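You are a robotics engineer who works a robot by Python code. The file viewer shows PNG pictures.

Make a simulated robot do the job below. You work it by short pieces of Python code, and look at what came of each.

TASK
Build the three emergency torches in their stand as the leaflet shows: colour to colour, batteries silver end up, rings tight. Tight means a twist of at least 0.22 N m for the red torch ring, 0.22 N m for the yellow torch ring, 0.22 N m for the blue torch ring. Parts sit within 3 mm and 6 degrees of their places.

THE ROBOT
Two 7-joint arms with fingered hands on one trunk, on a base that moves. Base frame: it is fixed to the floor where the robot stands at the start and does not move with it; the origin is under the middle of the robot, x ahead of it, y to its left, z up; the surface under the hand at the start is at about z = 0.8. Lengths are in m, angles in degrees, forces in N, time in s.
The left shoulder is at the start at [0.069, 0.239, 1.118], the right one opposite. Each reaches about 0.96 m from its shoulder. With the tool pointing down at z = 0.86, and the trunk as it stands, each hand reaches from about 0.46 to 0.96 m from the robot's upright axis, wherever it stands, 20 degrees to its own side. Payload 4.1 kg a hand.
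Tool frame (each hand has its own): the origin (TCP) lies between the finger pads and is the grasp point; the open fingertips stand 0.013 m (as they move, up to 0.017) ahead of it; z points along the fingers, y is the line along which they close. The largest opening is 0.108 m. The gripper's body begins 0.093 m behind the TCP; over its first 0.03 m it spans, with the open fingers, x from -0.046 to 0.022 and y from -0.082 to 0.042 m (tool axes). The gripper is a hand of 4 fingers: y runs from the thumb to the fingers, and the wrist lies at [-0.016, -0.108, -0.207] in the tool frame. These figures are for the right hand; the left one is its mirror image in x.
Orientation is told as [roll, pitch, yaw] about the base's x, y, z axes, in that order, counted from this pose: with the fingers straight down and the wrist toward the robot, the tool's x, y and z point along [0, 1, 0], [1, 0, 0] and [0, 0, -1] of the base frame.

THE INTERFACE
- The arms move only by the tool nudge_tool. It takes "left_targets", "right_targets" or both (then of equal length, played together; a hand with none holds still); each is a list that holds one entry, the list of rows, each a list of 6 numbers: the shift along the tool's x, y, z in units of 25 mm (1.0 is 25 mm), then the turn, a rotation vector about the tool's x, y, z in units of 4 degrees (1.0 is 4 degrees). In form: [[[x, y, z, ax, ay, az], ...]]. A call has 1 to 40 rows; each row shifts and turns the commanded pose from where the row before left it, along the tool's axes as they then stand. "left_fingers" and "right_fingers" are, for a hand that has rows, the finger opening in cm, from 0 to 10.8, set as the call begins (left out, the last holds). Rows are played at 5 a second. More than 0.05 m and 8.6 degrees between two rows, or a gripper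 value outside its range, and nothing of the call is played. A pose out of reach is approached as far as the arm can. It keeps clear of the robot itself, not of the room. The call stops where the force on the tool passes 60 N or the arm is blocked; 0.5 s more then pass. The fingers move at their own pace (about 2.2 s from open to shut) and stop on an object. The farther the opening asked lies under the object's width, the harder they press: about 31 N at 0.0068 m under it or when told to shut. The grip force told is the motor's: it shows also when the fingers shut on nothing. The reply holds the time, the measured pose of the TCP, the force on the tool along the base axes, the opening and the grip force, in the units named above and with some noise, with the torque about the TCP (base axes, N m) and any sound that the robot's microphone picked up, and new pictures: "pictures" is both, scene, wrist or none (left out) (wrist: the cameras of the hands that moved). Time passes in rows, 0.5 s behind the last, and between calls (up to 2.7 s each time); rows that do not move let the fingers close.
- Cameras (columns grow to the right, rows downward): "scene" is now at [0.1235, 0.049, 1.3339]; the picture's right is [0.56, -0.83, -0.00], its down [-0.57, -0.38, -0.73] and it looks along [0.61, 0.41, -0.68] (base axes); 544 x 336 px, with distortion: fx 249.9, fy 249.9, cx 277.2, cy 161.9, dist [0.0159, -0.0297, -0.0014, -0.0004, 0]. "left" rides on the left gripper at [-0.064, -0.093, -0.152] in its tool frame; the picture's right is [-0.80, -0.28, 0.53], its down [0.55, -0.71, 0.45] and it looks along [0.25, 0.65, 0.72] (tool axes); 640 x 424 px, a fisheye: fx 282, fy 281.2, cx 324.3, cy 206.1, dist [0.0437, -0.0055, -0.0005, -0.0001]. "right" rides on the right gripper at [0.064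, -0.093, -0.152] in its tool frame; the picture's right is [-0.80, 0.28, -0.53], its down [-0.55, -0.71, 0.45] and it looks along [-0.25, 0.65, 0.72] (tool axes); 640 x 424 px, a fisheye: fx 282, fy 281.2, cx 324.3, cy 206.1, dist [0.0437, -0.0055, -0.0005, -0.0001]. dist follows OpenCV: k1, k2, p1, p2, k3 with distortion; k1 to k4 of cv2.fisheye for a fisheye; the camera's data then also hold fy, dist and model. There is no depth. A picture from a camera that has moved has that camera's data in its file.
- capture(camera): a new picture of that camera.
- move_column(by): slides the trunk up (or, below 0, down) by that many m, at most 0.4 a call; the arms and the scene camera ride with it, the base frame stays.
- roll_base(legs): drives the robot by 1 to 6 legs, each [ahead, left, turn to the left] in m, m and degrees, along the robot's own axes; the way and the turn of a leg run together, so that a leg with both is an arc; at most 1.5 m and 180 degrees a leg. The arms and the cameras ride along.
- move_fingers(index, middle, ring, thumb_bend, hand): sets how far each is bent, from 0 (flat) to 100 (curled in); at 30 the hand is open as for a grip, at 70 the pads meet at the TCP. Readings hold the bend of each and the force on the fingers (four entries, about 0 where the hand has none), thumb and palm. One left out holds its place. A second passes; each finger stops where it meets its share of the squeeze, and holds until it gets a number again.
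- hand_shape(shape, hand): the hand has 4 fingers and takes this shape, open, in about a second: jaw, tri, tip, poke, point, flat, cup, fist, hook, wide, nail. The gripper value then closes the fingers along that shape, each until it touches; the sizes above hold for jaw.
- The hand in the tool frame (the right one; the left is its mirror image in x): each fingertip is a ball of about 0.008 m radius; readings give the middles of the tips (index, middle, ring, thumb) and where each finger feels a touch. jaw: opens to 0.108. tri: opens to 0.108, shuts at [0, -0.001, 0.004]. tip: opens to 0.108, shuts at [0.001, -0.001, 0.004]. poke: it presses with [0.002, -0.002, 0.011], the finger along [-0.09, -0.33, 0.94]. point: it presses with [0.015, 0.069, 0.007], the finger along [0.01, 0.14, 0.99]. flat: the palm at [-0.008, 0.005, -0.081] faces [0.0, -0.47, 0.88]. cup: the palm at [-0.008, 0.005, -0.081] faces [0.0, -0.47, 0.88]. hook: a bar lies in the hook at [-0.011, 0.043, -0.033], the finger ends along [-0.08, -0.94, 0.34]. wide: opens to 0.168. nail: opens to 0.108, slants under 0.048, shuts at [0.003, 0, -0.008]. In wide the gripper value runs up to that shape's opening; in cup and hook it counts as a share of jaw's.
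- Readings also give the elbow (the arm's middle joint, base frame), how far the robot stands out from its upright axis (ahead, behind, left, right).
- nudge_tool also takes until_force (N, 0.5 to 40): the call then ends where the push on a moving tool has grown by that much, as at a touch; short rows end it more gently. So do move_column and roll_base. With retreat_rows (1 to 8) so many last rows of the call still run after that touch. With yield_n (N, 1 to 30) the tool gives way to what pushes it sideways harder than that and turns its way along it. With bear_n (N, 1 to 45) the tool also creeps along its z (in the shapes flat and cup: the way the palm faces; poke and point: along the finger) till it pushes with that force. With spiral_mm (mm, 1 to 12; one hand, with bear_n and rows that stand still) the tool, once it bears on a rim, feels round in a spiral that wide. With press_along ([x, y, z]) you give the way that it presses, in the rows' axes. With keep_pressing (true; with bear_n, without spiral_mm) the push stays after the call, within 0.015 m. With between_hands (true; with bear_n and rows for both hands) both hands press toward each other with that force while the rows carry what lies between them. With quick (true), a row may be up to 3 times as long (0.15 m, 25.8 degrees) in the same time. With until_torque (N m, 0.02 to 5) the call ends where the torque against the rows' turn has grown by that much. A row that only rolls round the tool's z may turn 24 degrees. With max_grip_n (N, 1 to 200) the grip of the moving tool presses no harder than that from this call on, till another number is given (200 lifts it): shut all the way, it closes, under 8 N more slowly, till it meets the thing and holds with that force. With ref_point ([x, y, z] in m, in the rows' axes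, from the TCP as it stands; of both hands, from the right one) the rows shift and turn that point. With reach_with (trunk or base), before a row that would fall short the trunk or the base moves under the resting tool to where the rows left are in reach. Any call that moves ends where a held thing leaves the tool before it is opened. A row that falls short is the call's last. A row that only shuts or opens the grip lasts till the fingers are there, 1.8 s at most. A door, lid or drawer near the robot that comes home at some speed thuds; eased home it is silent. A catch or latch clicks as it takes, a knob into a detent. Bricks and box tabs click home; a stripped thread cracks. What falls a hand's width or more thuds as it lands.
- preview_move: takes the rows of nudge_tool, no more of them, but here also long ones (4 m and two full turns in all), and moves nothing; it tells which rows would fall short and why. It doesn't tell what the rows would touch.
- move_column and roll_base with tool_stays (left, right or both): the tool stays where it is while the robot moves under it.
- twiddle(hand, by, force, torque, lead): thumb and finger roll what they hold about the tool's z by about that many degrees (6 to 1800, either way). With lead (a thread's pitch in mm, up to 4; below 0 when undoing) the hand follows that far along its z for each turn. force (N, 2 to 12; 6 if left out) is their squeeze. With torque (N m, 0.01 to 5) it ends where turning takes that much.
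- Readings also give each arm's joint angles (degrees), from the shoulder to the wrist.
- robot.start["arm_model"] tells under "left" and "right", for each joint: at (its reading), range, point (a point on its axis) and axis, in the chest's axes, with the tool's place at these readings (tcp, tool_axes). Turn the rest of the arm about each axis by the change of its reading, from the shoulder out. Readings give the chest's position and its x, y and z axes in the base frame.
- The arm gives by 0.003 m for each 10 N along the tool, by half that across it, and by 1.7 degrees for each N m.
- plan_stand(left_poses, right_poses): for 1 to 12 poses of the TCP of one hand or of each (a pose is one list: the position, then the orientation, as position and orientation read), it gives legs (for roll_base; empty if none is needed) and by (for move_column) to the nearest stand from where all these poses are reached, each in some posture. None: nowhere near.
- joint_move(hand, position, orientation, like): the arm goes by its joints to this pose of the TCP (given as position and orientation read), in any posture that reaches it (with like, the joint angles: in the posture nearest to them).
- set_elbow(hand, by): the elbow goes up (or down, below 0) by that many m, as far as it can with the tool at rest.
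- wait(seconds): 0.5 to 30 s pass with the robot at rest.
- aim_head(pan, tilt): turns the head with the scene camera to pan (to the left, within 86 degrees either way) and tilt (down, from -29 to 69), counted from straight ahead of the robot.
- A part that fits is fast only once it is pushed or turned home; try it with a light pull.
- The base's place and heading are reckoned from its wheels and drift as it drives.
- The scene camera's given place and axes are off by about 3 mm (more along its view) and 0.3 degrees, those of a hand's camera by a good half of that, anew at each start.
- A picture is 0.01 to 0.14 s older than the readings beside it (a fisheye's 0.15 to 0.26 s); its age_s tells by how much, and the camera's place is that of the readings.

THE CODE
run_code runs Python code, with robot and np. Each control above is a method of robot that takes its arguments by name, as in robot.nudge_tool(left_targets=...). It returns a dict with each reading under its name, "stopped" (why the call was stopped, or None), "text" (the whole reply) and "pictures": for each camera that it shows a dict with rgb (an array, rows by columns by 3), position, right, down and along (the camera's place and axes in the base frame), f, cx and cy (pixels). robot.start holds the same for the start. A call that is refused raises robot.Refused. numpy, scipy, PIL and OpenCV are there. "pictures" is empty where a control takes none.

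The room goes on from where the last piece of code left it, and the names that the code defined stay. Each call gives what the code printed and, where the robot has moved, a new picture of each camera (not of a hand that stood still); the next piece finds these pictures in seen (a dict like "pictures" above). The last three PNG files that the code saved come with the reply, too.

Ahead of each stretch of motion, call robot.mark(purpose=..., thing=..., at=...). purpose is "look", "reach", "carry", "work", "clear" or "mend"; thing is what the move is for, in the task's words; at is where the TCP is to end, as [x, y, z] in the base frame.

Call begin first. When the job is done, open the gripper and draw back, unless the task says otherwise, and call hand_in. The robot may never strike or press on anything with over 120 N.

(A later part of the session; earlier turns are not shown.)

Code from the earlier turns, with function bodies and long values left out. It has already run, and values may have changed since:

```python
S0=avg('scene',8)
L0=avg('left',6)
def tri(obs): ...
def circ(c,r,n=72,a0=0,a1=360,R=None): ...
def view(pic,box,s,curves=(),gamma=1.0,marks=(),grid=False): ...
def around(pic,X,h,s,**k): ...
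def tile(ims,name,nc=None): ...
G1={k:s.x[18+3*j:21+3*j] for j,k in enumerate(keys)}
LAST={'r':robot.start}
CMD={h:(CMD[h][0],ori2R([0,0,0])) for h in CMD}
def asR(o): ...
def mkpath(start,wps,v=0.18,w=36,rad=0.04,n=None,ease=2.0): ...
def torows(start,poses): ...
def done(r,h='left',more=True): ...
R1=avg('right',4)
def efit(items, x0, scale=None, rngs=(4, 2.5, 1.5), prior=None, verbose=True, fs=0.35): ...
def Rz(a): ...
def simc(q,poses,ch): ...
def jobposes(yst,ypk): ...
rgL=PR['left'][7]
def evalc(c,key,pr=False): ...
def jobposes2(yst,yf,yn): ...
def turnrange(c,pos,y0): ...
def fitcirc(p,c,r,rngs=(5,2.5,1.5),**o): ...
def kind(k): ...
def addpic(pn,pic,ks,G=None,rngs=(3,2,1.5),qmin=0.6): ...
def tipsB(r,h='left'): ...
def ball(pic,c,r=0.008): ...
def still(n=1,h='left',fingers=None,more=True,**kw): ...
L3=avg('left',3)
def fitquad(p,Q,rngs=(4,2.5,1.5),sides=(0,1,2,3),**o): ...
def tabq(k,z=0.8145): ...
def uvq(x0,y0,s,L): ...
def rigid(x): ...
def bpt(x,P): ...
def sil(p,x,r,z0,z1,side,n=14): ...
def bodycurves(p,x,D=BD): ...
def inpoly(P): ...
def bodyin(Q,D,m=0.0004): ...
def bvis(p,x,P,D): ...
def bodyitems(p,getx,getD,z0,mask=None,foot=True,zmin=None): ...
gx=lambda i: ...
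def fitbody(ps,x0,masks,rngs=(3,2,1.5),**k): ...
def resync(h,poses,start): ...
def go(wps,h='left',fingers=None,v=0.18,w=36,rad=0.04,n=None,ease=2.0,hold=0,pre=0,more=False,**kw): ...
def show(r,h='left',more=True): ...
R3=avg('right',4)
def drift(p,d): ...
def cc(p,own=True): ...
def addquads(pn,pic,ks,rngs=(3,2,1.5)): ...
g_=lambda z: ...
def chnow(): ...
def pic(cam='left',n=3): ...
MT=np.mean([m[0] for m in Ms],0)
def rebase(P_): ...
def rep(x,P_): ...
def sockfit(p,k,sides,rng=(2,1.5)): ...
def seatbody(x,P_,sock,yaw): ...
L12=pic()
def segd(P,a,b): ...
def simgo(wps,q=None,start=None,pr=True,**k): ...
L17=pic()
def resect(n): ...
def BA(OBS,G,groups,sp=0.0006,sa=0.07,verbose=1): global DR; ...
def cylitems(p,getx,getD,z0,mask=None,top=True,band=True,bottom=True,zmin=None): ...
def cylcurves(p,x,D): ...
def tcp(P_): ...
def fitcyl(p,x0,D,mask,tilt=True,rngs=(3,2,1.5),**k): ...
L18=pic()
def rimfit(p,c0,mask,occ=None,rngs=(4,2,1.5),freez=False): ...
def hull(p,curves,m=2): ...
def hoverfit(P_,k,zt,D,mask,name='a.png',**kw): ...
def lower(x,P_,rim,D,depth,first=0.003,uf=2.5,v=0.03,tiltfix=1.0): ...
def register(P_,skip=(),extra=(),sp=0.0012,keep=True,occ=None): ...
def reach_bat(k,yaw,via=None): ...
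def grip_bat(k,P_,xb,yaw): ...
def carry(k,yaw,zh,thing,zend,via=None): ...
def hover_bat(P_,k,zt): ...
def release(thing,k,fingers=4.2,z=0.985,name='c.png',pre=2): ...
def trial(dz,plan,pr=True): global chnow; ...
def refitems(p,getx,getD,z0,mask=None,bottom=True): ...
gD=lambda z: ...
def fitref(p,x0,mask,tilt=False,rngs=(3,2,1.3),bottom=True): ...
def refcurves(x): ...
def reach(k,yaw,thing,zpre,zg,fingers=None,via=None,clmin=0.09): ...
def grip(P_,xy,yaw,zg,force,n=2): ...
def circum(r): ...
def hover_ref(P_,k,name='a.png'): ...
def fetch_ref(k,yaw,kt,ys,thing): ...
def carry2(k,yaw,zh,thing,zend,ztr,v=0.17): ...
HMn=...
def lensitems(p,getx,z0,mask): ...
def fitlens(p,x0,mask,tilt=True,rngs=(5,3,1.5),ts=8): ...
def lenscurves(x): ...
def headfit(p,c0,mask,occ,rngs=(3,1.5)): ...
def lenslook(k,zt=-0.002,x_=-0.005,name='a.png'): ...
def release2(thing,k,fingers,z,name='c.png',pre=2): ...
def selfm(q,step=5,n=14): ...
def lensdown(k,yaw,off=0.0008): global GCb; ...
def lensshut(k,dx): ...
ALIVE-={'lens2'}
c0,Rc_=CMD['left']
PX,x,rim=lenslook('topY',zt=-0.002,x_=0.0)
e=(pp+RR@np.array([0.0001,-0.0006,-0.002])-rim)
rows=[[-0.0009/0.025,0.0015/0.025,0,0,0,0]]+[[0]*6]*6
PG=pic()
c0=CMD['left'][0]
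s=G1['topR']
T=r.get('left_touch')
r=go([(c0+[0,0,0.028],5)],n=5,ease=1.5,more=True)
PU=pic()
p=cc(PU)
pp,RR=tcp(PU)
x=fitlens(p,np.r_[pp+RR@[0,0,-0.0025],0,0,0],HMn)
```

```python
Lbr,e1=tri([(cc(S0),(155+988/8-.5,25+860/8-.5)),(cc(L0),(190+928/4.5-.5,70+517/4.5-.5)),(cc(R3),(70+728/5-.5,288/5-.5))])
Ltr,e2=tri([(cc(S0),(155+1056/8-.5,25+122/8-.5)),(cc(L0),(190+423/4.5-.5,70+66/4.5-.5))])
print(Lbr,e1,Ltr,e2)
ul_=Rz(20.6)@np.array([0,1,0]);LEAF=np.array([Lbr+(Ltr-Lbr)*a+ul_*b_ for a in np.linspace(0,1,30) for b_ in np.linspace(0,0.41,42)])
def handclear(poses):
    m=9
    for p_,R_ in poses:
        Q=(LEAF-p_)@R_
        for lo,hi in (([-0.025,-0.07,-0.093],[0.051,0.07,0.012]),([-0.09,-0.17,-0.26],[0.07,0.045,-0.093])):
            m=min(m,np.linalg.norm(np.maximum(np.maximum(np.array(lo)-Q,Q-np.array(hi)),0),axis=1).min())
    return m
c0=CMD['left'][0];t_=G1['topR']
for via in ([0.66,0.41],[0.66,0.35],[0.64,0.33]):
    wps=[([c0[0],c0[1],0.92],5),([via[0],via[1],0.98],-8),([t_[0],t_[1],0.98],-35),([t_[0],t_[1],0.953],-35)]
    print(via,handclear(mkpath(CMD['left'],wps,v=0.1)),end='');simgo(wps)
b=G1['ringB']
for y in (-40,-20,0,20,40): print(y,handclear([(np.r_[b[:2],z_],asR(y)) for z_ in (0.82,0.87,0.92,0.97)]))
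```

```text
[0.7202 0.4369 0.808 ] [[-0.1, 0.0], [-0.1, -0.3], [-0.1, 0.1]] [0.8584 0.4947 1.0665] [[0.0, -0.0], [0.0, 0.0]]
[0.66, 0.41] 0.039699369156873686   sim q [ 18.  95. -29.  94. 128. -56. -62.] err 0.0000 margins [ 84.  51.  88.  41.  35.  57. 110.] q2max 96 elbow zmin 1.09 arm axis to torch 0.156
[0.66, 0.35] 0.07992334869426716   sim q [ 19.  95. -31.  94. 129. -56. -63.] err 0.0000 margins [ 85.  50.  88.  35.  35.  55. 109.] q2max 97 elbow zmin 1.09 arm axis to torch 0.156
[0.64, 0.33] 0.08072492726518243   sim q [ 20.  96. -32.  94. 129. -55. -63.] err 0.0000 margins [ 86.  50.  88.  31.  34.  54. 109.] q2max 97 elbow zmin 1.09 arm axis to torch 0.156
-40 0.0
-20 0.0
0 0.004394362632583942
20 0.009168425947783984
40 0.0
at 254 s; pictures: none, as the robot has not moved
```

```python
ALIVE-={'lens3'};GCb=np.array([-0.001,0,0]);t_=G1['topR']-asR(-35)@GCb-[0.0008,0,0]
wps=[([c0[0],c0[1],0.92],5),([0.66,0.36,0.98],-8),([t_[0],t_[1],0.98],-35),([t_[0],t_[1],0.954],-35)]
r=go(wps,rad=0.04,v=0.23,hold=1,more=True)
T=r.get('left_touch');xg=(T[0][0]+T[3][0])/2
PX,x,rim=lenslook('topR',zt=-0.0025,x_=xg-0.001)
```

```text
t=258.2 pos=[0.3739, 0.551, 0.9511] ori=[-0.1, -0.4, -34.7] F=[0.2, 0.8, 0.3] T=[0.0, 0.01, -0.03] w=0.0251 gf=3.1 q=[19, 95, -31, 94, 128, -55, -62]
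   ff [2.8, 0.0, 0.0, 0.0, 2.6, 0.0] tips [[-0.001, 0.02, -0.0068], [0.0096, -0.0031, -0.0579], [0.0272, -0.0067, -0.067], [0.0004, -0.0208, -0.0082]] touch [[-0.0031, 0.0176, 0.0006], None, None, [-0.0058, -0.0168, -0.0005]]
   rows 17 err mm [-0.4  -2.79 -2.9 ] deg [-0.31 -0.27  0.3 ]
   reg [-0.7  0.1  1.4] [0.   0.01 0.  ] rms 0.49 ['tB', 'tR', 'tY', 'topY']
   fit n=51 med=0.17 in=0.94
   fit n=40 med=0.26 in=0.93
   reg [-0.6 -0.1  1.2] [0.01 0.02 0.  ] rms 0.51 ['tB', 'tR', 'tY', 'topR', 'topY']
   fit n=51 med=0.16 in=0.94
   fit n=41 med=0.26 in=0.90
   tcp [0.3728 0.551  0.9502] lens in tool [-0.0066 -0.0003 -0.0025] tilt [-3.2  1.7] lens [0.3688 0.5458 0.9527] rim [0.3746 0.5531 0.9435] shift mm [5.81 7.34]
at 258 s; pictures: scene, left, a.png
```

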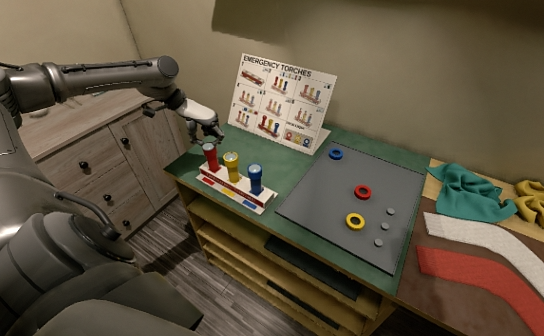

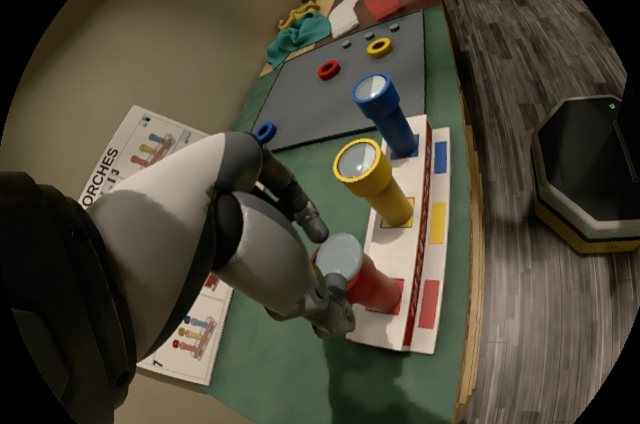

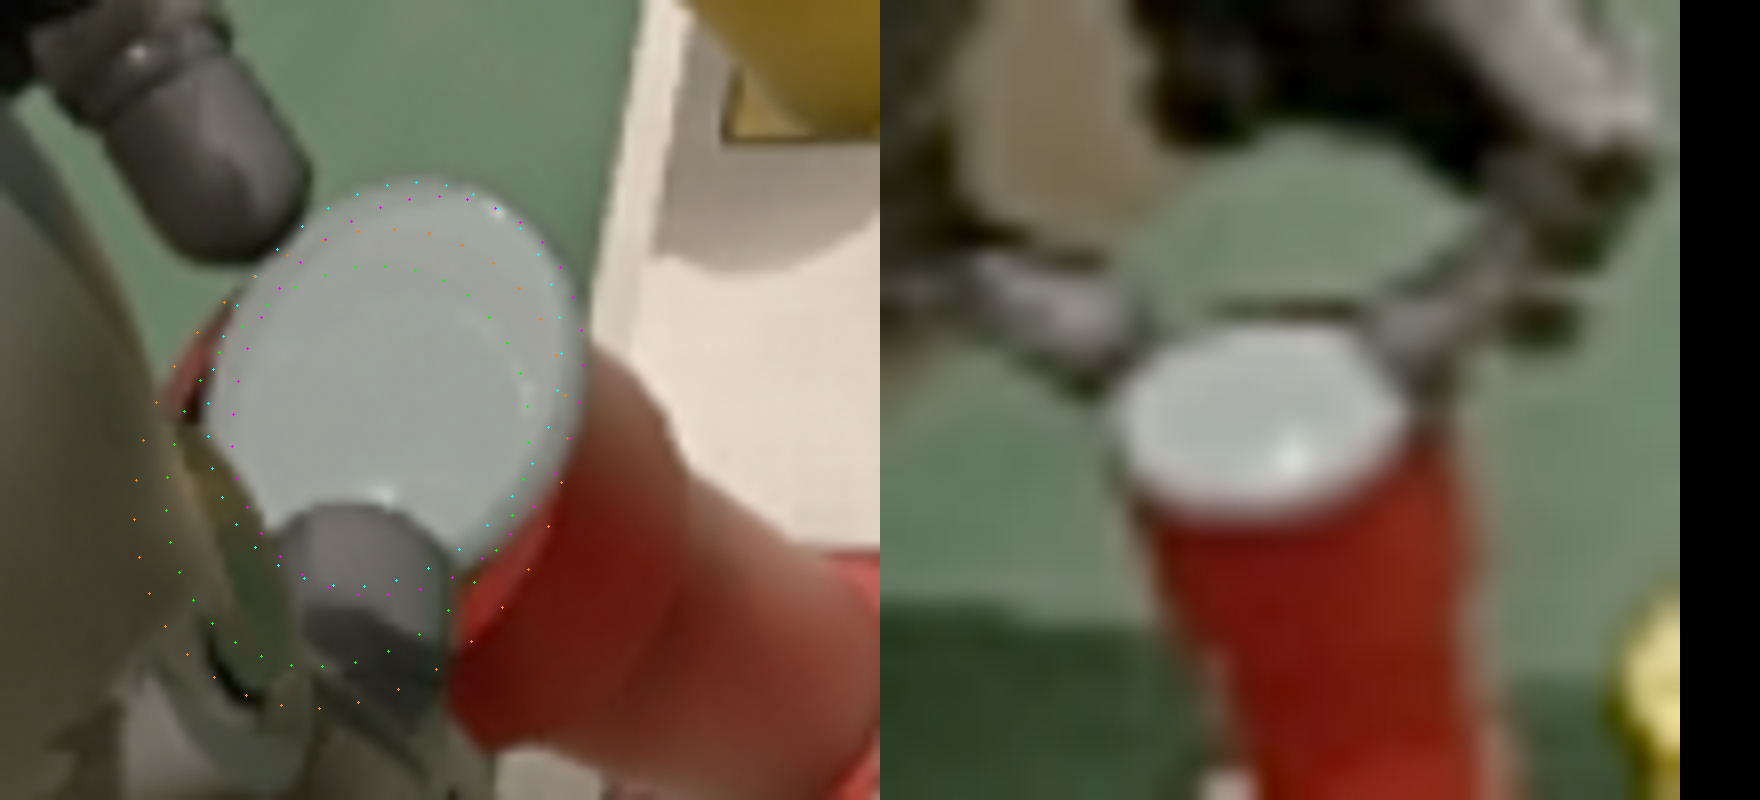

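```python
rebase(PX);c0,Rc_=CMD['left'];d=np.array([0.0047,0.0083,0])
r=go([(c0+d+[0,0,-0.002],Rc_),(c0+d+[0,0,-0.0095],Rc_)],rad=0.002,v=0.025,ease=0.6,until_force=2,more=True)
PX,x,rim=lenslook('topR',zt=-0.0015,x_=-0.007)
```

```text
t=259.7 pos=[0.3785, 0.558, 0.9433] ori=[-0.2, -0.4, -34.7] F=[-1.4, 0.6, 1.6] T=[-0.04, -0.02, -0.01] w=0.0257 gf=3.3 q=[20, 93, -31, 92, 127, -56, -63]
   STOP stopped in row 4 (left hand): the force on the tool changed by as much as was asked; the commanded pose now lies on the row's line, as far along as the tool got
   ff [3.9, 0.0, 0.0, 0.0, 2.7, 0.1] tips [[-0.0019, 0.02, -0.0081], [0.0096, -0.0031, -0.0579], [0.0272, -0.0067, -0.067], [-0.0004, -0.0226, -0.0102]] touch [[-0.0036, 0.0188, -0.0001], None, None, [-0.005, -0.0183, 0.0004]]
   rows 4 err mm [ 0.97 -1.29  0.  ] deg [-0.12 -0.08 -0.02]
   reg [-0.4 -1.   0.3] [ 0.   -0.02  0.03] rms 0.44 ['ringY', 'tB', 'tR', 'tY', 'topY']
   fit n=52 med=0.12 in=0.98
   fit n=71 med=0.20 in=0.94
   reg [-0.5 -1.   0.2] [-0.01  0.    0.04] rms 0.46 ['ringY', 'tB', 'tR', 'tY', 'topR', 'topY']
   fit n=52 med=0.12 in=0.98
   fit n=70 med=0.20 in=0.96
   tcp [0.3779 0.5585 0.943 ] lens in tool [-0.0064  0.0007 -0.0015] tilt [-0.5  1.7] lens [0.3749 0.5528 0.9445] rim [0.3747 0.553  0.9435] shift mm [-0.14  0.2 ]
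at 260 s; pictures: scene, left, a.png
```

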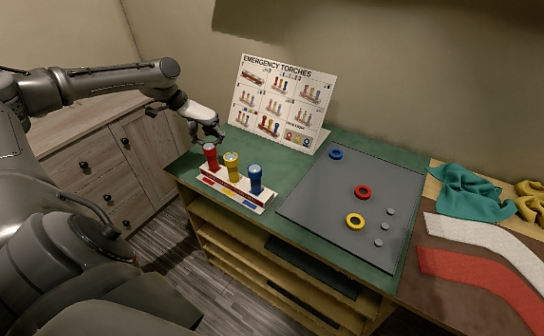

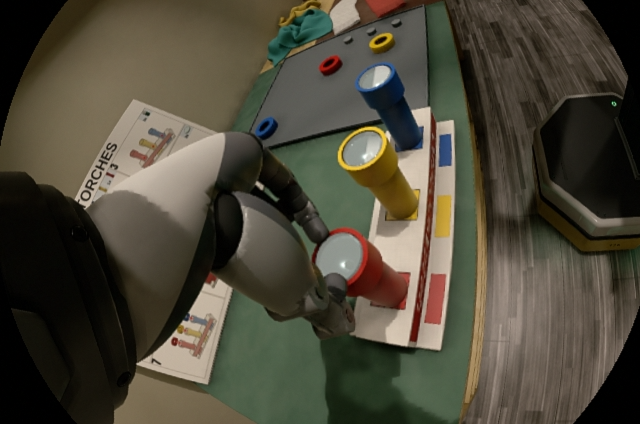

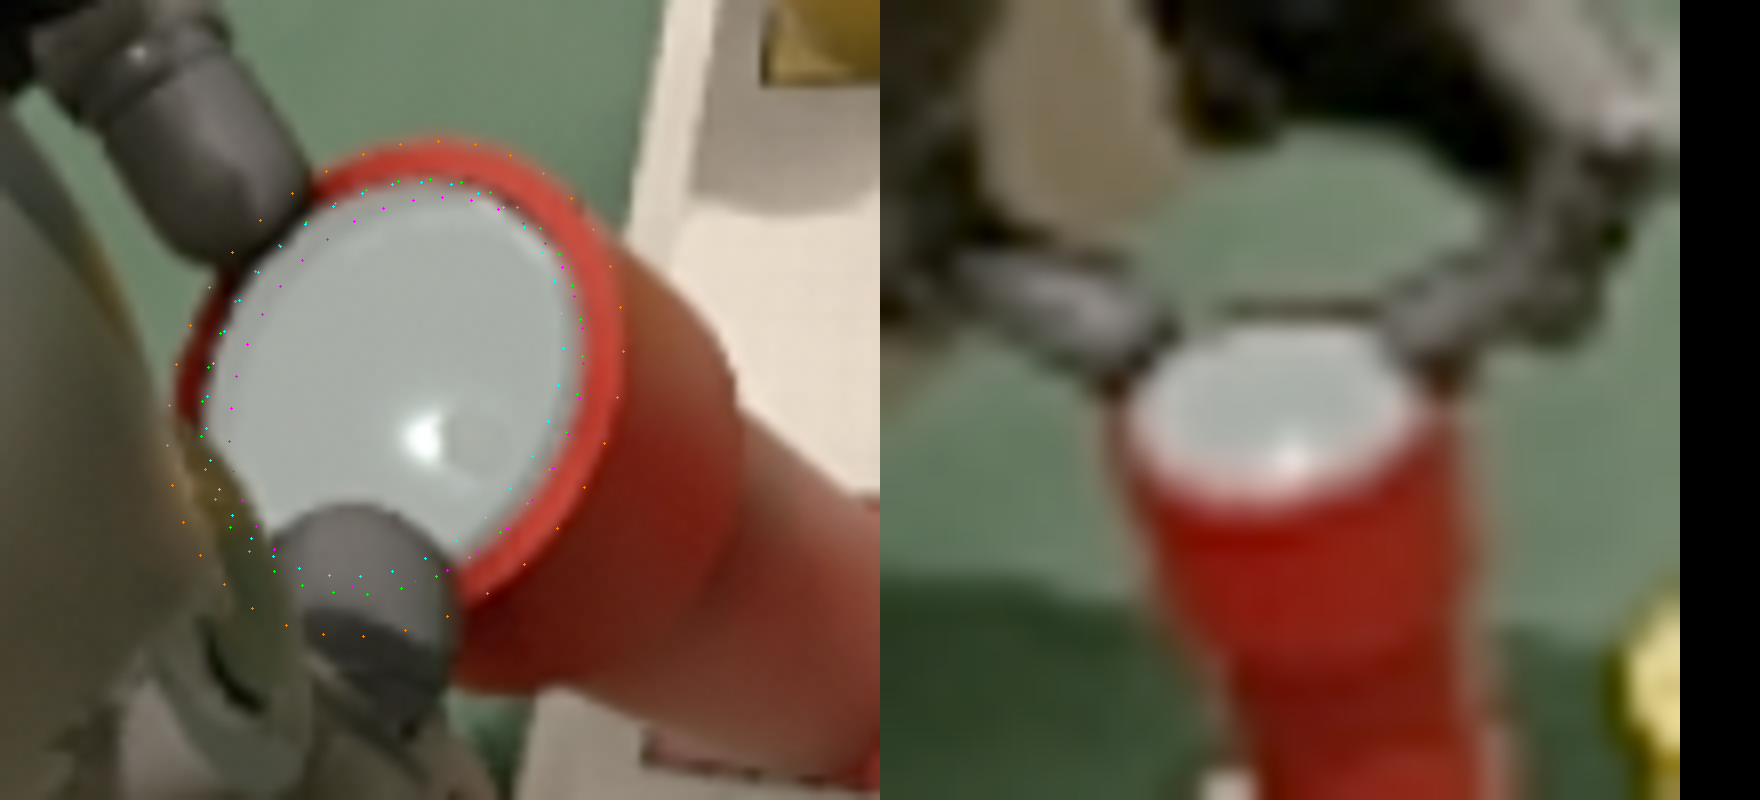

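```python
rebase(PX);PR4=release2('lens in the red torch','topR',4.4,0.98)
RG=dict(r=0.0255,ri=0.0142,h=0.0147)
V=[(L17,'ringY'),(L18,'ringY'),(L3,'ringY'),(L3,'ringR'),(R1,'ringY'),(R3,'ringR'),(PU,'ringB'),(L12,'ringY')]
tile([around(cc(P_),G1[k]-[0,0,0.005],40,6,gamma=0.7,curves=[circ(G1[k],RG['r'],24),circ(G1[k],RG['ri'],24),circ(G1[k]-[0,0,RG['h']],RG['r'],24)]) for P_,k in V],'a.png',4)
```

```text
t=262.3 pos=[0.3788, 0.5591, 0.9802] ori=[-0.1, -0.3, -34.7] F=[0.1, 0.1, -0.5] T=[0.01, -0.02, -0.02] w=0.0455 gf=0.0 q=[21, 96, -29, 93, 129, -59, -61]
   rows 7 err mm [0.9 0.6 0.2] deg [ 0.08  0.04 -0.04]
   reg [ 0.6 -0.8 -2.7] [ 0.03 -0.   -0.02] rms 0.71 ['ringY', 'tB', 'tR', 'tY', 'topY']
at 262 s; pictures: scene, left, c.png, a.png
```

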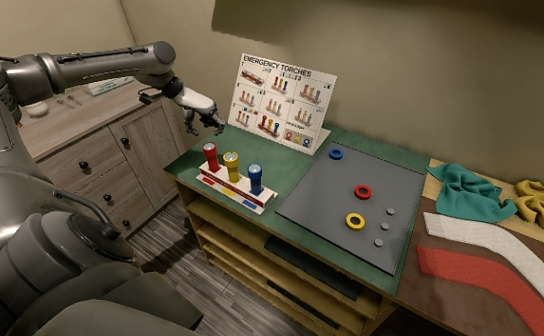

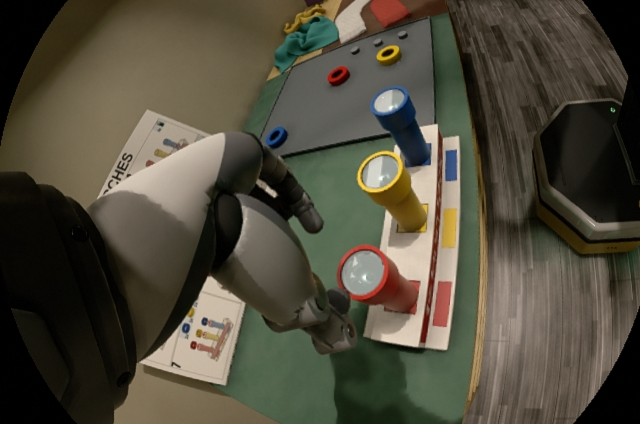

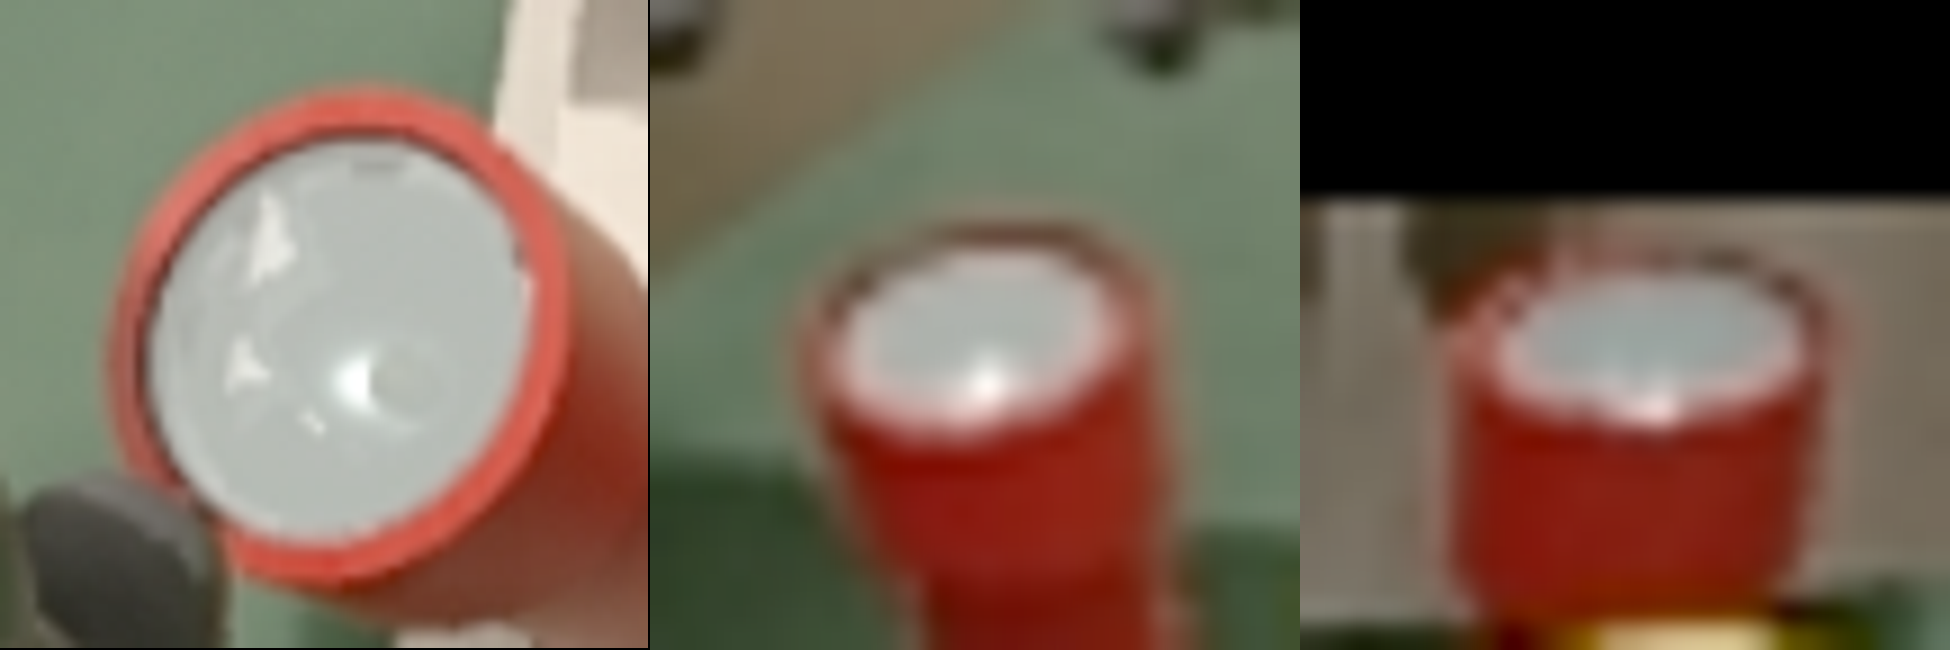

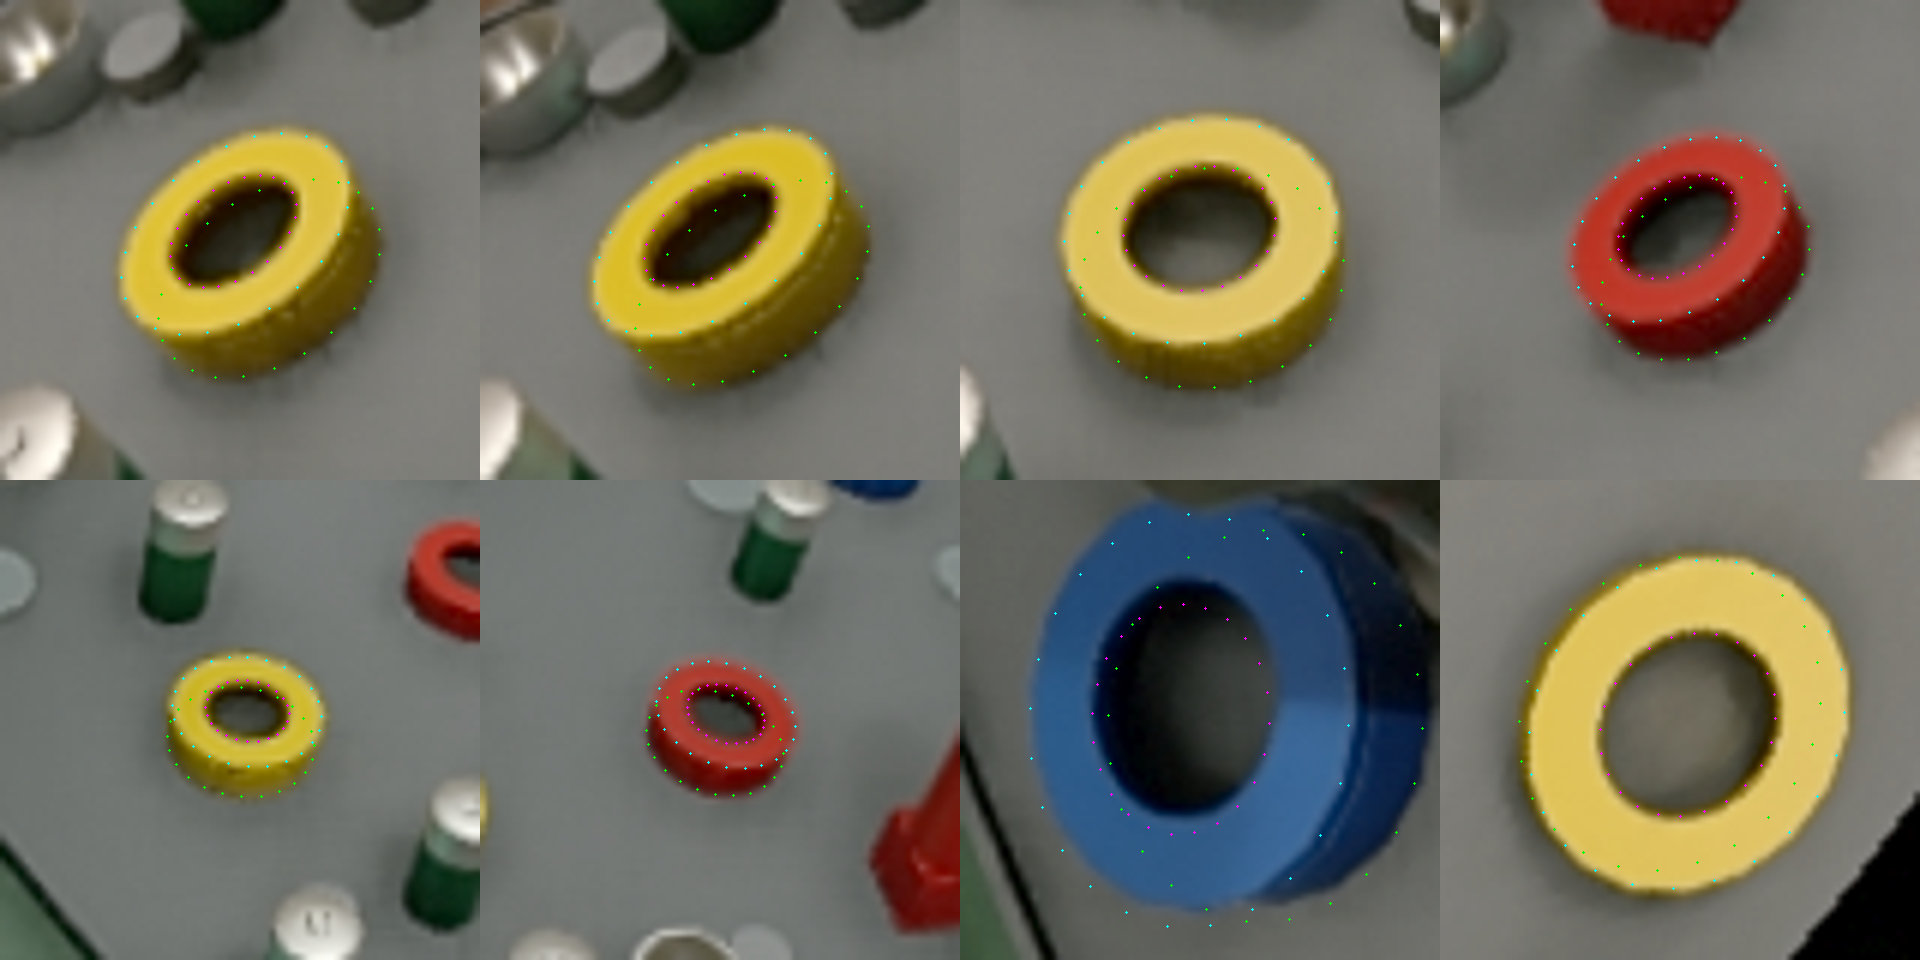

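```python
def handclear(poses):
    m=9
    for p_,R_ in poses:
        Q=(LEAF-p_)@R_
        for lo,hi in (([-0.025,-0.06,-0.045],[0.022,0.06,0.013]),([-0.025,-0.07,-0.14],[0.051,0.06,-0.045])):
            m=min(m,np.linalg.norm(np.maximum(np.maximum(np.array(lo)-Q,Q-np.array(hi)),0),axis=1).min())
        for c_,r_ in (([0.016,-0.108,-0.207],0.06),([0.016,-0.07,-0.16],0.055),(MT,0.04)): m=min(m,np.linalg.norm(Q-np.array(c_),axis=1).min()-r_)
    return m
print({k:v for k,v in LAST['r'].items() if 'allow' in k})
def sweep(q,pos,y0,y1,step=4):
    ch=chnow();ys=np.arange(y0,y1+np.sign(y1-y0)*0.1,np.sign(y1-y0)*step);Q,E,EL=simc(q,[(pos,asR(float(y))) for y in ys],ch)
    mg=np.minimum(Q-rgL[:,0],rgL[:,1]-Q);bad=(E>0.0008)|(mg.min(1)<4);n=np.argmax(bad) if bad.any() else len(ys)
    n=max(n,1);return ys[n-1],Q[n-1],EL[:n],np.abs(np.diff(Q[:n],axis=0)).max()/step if n>1 else 0,mg[min(n,len(ys)-1)].argmin()+1
q=np.array(LAST['r']['left_joint angles']);st=CMD['left']
for k,kt,yp in (('ringR','topR',10),('ringY','topY',-10),('ringB','topB',10)):
    b=G1[k];s=G1[kt]
    print(k,end='');e,Q,cl,st2=simgo([([0.62,0.33,0.98],-10),([b[0],b[1],0.93],yp),([b[0],b[1],0.822],yp)],q=q,start=st)
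    for y0 in (0,20):
        e,Q2,cl,st3=simgo([([b[0],b[1],0.93],yp),([s[0],s[1],0.99],y0),([s[0],s[1],0.95],y0)],q=Q[-1],start=st2,pr=False)
        a=sweep(Q2[-1],st3[0],y0,150);c_=sweep(Q2[-1],st3[0],y0,-240);d_=sweep(c_[1],st3[0],c_[0],150)
        print('   y0',y0,'err %.4f'%e,Q2[-1].round(0),'ccw to',a[0],'j',a[4],'cw to',c_[0],c_[1].round(0),'j',c_[4],'rate %.1f'%c_[3],'elbow z',c_[2][:,2].min().round(2),c_[2][:,2].max().round(2),'back to',d_[0],d_[1].round(0))
```

```text
{"left joints allow a turn about the tool's z of": [140.0, -30.0]}
ringR   sim q [ 48.  35. -62.  92.  28. -64.  59.] err 0.0000 margins [ 87.  51.  85.  29.  36.  41. 113.] q2max 96 elbow zmin 1.04 arm axis to torch 0.125
   y0 0 err 0.0002 [ 18. 105. -44. 112. 101. -24.  -7.] ccw to 120.0 j 6 cw to -108.0 [  43.   76.  -38.   74.  115. -110. -118.] j 6 rate 2.6 elbow z 1.19 1.32 back to 120.0 [  30.   80.  -40.  115.   54. -111.  137.]
   y0 20 err 0.0000 [  7. 106. -39. 117.  56. -22.  50.] ccw to 116.0 j 6 cw to -104.0 [  41.   75.  -35.   74.  115. -109. -114.] j 6 rate 3.1 elbow z 1.19 1.32 back to 116.0 [  27.   79.  -38.  116.   51. -109.  133.]
ringY   sim q [ 40.  42. -64. 114.  27. -63.  49.] err 0.0000 margins [ 87.  51.  83.  21.  36.  44. 113.] q2max 96 elbow zmin 1.02 arm axis to torch 0.144
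   y0 0 err 0.0001 [ 17. 103. -44. 124.  68. -25.  27.] ccw to 96.0 j 6 cw to -124.0 [  45.   73.  -41.   89.  115. -110. -115.] j 6 rate 2.7 elbow z 1.19 1.3 back to 96.0 [  28.   76.  -41.  129.   44. -110.  126.]
   y0 20 err 0.0000 [  8. 100. -36. 128.  43. -37.  63.] ccw to 92.0 j 6 cw to -124.0 [  44.   73.  -40.   89.  115. -111. -115.] j 6 rate 2.6 elbow z 1.18 1.3 back to 96.0 [  27.   75.  -39.  129.   44. -110.  125.]
ringB   sim q [ 56.  35. -58.  59.  51. -46.  28.] err 0.0000 margins [ 87.  51.  89.  29.  36.  56. 113.] q2max 96 elbow zmin 1.08 arm axis to torch 0.119
   y0 0 err 0.0001 [ 18.  93. -40. 133.  51. -40.  43.] ccw to 72.0 j 6 cw to -136.0 [  50.   68.  -46.   99.  116. -110. -111.] j 6 rate 2.1 elbow z 1.18 1.26 back to 72.0 [  29.   70.  -43.  137.   35. -108.  112.]
   y0 20 err 0.0001 [ 17.  88. -38. 136.  38. -57.  68.] ccw to 72.0 j 6 cw to -140.0 [  51.   68.  -47.   99.  115. -111. -114.] j 6 rate 2.1 elbow z 1.18 1.27 back to 76.0 [  30.   69.  -44.  137.   36. -111.  116.]
at 262 s; pictures: none, as the robot has not moved
```

```python
import inspect
from PIL import Image
S_=pic('scene',4);R_=pic('right',3);L_=pic('left',3)
Image.fromarray(np.clip(S_['rgb'],0,255).astype(np.uint8)).resize((1632,1008),Image.BICUBIC).save('a.png')
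Image.fromarray(np.clip(R_['rgb'],0,255).astype(np.uint8)).resize((1280,848),Image.BICUBIC).save('b.png')
Image.fromarray(np.clip(L_['rgb'],0,255).astype(np.uint8)).resize((1280,848),Image.BICUBIC).save('c.png')
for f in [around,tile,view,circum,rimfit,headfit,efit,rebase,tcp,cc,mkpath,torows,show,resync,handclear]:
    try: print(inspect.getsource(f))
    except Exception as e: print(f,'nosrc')
print({k:np.round(G1[k],4) for k in ['ringR','ringY','ringB','topR','topY','topB','sR','sY','sB']})
```

```text
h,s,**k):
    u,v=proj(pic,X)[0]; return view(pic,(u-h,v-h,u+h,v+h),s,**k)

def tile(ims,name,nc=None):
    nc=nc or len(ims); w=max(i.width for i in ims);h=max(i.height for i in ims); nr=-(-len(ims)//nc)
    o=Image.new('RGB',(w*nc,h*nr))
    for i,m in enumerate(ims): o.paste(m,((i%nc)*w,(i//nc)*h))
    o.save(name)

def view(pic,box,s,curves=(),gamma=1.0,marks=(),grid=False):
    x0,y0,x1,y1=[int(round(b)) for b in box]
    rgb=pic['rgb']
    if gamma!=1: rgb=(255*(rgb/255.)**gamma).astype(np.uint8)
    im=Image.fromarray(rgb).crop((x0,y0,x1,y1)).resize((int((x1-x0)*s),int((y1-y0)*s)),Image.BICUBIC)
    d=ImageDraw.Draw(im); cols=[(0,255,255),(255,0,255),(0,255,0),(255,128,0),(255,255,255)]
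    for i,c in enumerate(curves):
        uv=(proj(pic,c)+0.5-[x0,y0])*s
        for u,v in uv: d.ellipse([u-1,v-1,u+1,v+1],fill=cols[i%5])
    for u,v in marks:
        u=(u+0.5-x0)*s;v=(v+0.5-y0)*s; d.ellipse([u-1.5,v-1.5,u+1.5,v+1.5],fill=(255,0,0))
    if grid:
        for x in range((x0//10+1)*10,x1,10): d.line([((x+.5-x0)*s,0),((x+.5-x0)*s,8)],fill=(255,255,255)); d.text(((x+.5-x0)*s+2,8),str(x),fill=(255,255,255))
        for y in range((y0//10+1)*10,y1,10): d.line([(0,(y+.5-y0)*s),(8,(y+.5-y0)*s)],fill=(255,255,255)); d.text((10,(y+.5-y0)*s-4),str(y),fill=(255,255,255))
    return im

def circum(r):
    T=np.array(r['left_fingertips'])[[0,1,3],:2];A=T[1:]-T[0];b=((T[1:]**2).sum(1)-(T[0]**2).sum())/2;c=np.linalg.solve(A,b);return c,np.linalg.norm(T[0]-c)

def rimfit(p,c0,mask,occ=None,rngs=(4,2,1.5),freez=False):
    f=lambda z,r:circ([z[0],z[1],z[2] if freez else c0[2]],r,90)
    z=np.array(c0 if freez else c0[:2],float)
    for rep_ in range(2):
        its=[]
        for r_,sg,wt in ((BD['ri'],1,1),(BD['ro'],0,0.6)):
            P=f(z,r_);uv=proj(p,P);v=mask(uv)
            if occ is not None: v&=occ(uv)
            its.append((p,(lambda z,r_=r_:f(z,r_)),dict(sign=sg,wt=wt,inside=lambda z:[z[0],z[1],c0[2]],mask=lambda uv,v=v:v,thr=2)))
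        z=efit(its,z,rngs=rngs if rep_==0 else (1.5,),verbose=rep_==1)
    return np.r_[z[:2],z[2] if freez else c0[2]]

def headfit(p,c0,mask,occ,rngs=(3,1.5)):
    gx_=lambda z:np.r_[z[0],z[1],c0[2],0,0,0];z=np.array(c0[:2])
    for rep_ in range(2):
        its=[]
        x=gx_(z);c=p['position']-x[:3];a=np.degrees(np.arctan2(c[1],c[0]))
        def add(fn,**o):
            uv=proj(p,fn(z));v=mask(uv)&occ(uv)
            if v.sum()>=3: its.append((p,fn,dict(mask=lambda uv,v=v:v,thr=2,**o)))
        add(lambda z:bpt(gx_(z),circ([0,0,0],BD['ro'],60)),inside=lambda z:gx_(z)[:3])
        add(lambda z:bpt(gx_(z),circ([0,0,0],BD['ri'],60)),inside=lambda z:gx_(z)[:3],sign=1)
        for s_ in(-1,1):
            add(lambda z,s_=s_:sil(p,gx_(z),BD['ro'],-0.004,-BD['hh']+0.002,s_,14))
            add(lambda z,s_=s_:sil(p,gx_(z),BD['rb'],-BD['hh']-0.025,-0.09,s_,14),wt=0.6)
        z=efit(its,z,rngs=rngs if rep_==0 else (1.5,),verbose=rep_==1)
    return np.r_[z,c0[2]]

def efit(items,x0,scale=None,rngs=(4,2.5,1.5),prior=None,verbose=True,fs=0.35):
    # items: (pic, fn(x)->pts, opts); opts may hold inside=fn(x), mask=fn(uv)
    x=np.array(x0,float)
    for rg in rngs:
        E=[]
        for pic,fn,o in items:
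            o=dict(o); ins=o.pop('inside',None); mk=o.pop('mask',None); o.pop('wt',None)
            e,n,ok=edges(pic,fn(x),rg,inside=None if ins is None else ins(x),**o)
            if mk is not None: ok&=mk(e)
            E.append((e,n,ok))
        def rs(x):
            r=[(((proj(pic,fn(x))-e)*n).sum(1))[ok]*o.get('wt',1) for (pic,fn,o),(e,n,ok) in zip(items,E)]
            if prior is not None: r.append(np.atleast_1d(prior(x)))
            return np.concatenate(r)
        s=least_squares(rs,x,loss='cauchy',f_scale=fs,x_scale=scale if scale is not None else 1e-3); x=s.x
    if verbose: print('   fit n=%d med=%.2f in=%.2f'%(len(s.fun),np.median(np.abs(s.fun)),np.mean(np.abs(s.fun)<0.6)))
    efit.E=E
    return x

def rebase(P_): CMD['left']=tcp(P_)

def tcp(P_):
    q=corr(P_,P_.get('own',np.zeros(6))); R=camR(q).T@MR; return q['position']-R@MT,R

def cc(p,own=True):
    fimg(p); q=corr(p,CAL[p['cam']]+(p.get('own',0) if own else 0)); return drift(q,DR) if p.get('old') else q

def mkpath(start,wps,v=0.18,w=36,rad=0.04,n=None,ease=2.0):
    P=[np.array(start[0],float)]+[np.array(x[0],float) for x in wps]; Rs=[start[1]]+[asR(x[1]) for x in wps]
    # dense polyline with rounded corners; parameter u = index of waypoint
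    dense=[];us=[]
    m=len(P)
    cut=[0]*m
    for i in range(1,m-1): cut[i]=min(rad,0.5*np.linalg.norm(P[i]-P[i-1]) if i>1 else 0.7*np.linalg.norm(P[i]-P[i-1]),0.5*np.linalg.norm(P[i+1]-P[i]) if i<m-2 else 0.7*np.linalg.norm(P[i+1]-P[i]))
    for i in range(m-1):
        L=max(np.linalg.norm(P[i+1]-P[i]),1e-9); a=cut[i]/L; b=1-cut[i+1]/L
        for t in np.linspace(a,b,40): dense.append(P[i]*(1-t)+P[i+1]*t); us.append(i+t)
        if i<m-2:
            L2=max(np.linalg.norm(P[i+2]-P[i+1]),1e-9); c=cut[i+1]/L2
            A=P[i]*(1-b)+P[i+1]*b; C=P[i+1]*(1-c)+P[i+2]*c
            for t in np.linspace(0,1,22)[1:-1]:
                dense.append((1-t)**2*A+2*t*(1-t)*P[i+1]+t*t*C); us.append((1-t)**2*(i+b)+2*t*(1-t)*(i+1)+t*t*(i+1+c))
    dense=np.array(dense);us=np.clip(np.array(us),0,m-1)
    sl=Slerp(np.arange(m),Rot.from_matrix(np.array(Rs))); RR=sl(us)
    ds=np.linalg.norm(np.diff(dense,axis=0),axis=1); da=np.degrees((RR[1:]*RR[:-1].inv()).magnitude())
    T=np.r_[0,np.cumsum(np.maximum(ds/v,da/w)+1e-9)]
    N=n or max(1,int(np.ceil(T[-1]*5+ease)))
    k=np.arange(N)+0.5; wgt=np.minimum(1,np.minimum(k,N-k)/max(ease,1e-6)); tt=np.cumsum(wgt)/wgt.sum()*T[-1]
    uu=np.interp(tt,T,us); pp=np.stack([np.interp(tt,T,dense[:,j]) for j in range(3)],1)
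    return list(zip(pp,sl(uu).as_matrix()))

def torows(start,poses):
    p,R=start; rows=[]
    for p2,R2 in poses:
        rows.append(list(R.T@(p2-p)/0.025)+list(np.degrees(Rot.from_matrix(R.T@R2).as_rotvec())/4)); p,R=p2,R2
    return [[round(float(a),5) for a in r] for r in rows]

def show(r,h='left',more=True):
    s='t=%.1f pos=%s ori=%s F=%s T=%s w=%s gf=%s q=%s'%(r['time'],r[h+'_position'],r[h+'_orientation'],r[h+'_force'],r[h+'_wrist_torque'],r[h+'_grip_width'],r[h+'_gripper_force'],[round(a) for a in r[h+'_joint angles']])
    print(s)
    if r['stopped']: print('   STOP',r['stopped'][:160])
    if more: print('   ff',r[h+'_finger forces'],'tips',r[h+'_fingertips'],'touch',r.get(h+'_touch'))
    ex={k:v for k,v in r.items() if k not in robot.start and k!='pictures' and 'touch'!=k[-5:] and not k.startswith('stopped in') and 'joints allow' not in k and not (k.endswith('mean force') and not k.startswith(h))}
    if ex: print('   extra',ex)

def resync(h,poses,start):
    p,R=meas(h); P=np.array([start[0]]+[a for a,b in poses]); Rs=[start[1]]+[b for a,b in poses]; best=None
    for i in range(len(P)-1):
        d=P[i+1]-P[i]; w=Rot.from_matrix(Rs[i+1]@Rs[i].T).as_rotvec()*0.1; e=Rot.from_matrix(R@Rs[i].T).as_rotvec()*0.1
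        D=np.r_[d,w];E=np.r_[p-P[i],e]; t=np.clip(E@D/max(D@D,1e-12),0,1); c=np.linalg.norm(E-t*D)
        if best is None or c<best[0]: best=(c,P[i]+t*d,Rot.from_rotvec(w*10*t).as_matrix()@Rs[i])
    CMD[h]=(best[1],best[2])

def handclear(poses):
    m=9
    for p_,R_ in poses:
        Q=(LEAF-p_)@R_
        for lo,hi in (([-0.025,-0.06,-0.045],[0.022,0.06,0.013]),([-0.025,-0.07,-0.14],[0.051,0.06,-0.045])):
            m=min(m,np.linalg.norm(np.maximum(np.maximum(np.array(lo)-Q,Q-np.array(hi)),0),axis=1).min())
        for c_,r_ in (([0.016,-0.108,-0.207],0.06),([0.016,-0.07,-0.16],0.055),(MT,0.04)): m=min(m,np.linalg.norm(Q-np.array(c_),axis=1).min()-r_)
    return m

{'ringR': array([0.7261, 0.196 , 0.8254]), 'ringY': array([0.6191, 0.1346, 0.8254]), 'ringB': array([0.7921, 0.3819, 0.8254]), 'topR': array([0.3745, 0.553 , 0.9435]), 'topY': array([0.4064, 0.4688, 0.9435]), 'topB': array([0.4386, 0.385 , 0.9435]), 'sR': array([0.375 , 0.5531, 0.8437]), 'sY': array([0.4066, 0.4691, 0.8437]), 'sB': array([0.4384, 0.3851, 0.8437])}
at 262 s; pictures: a.png, b.png, c.png
```

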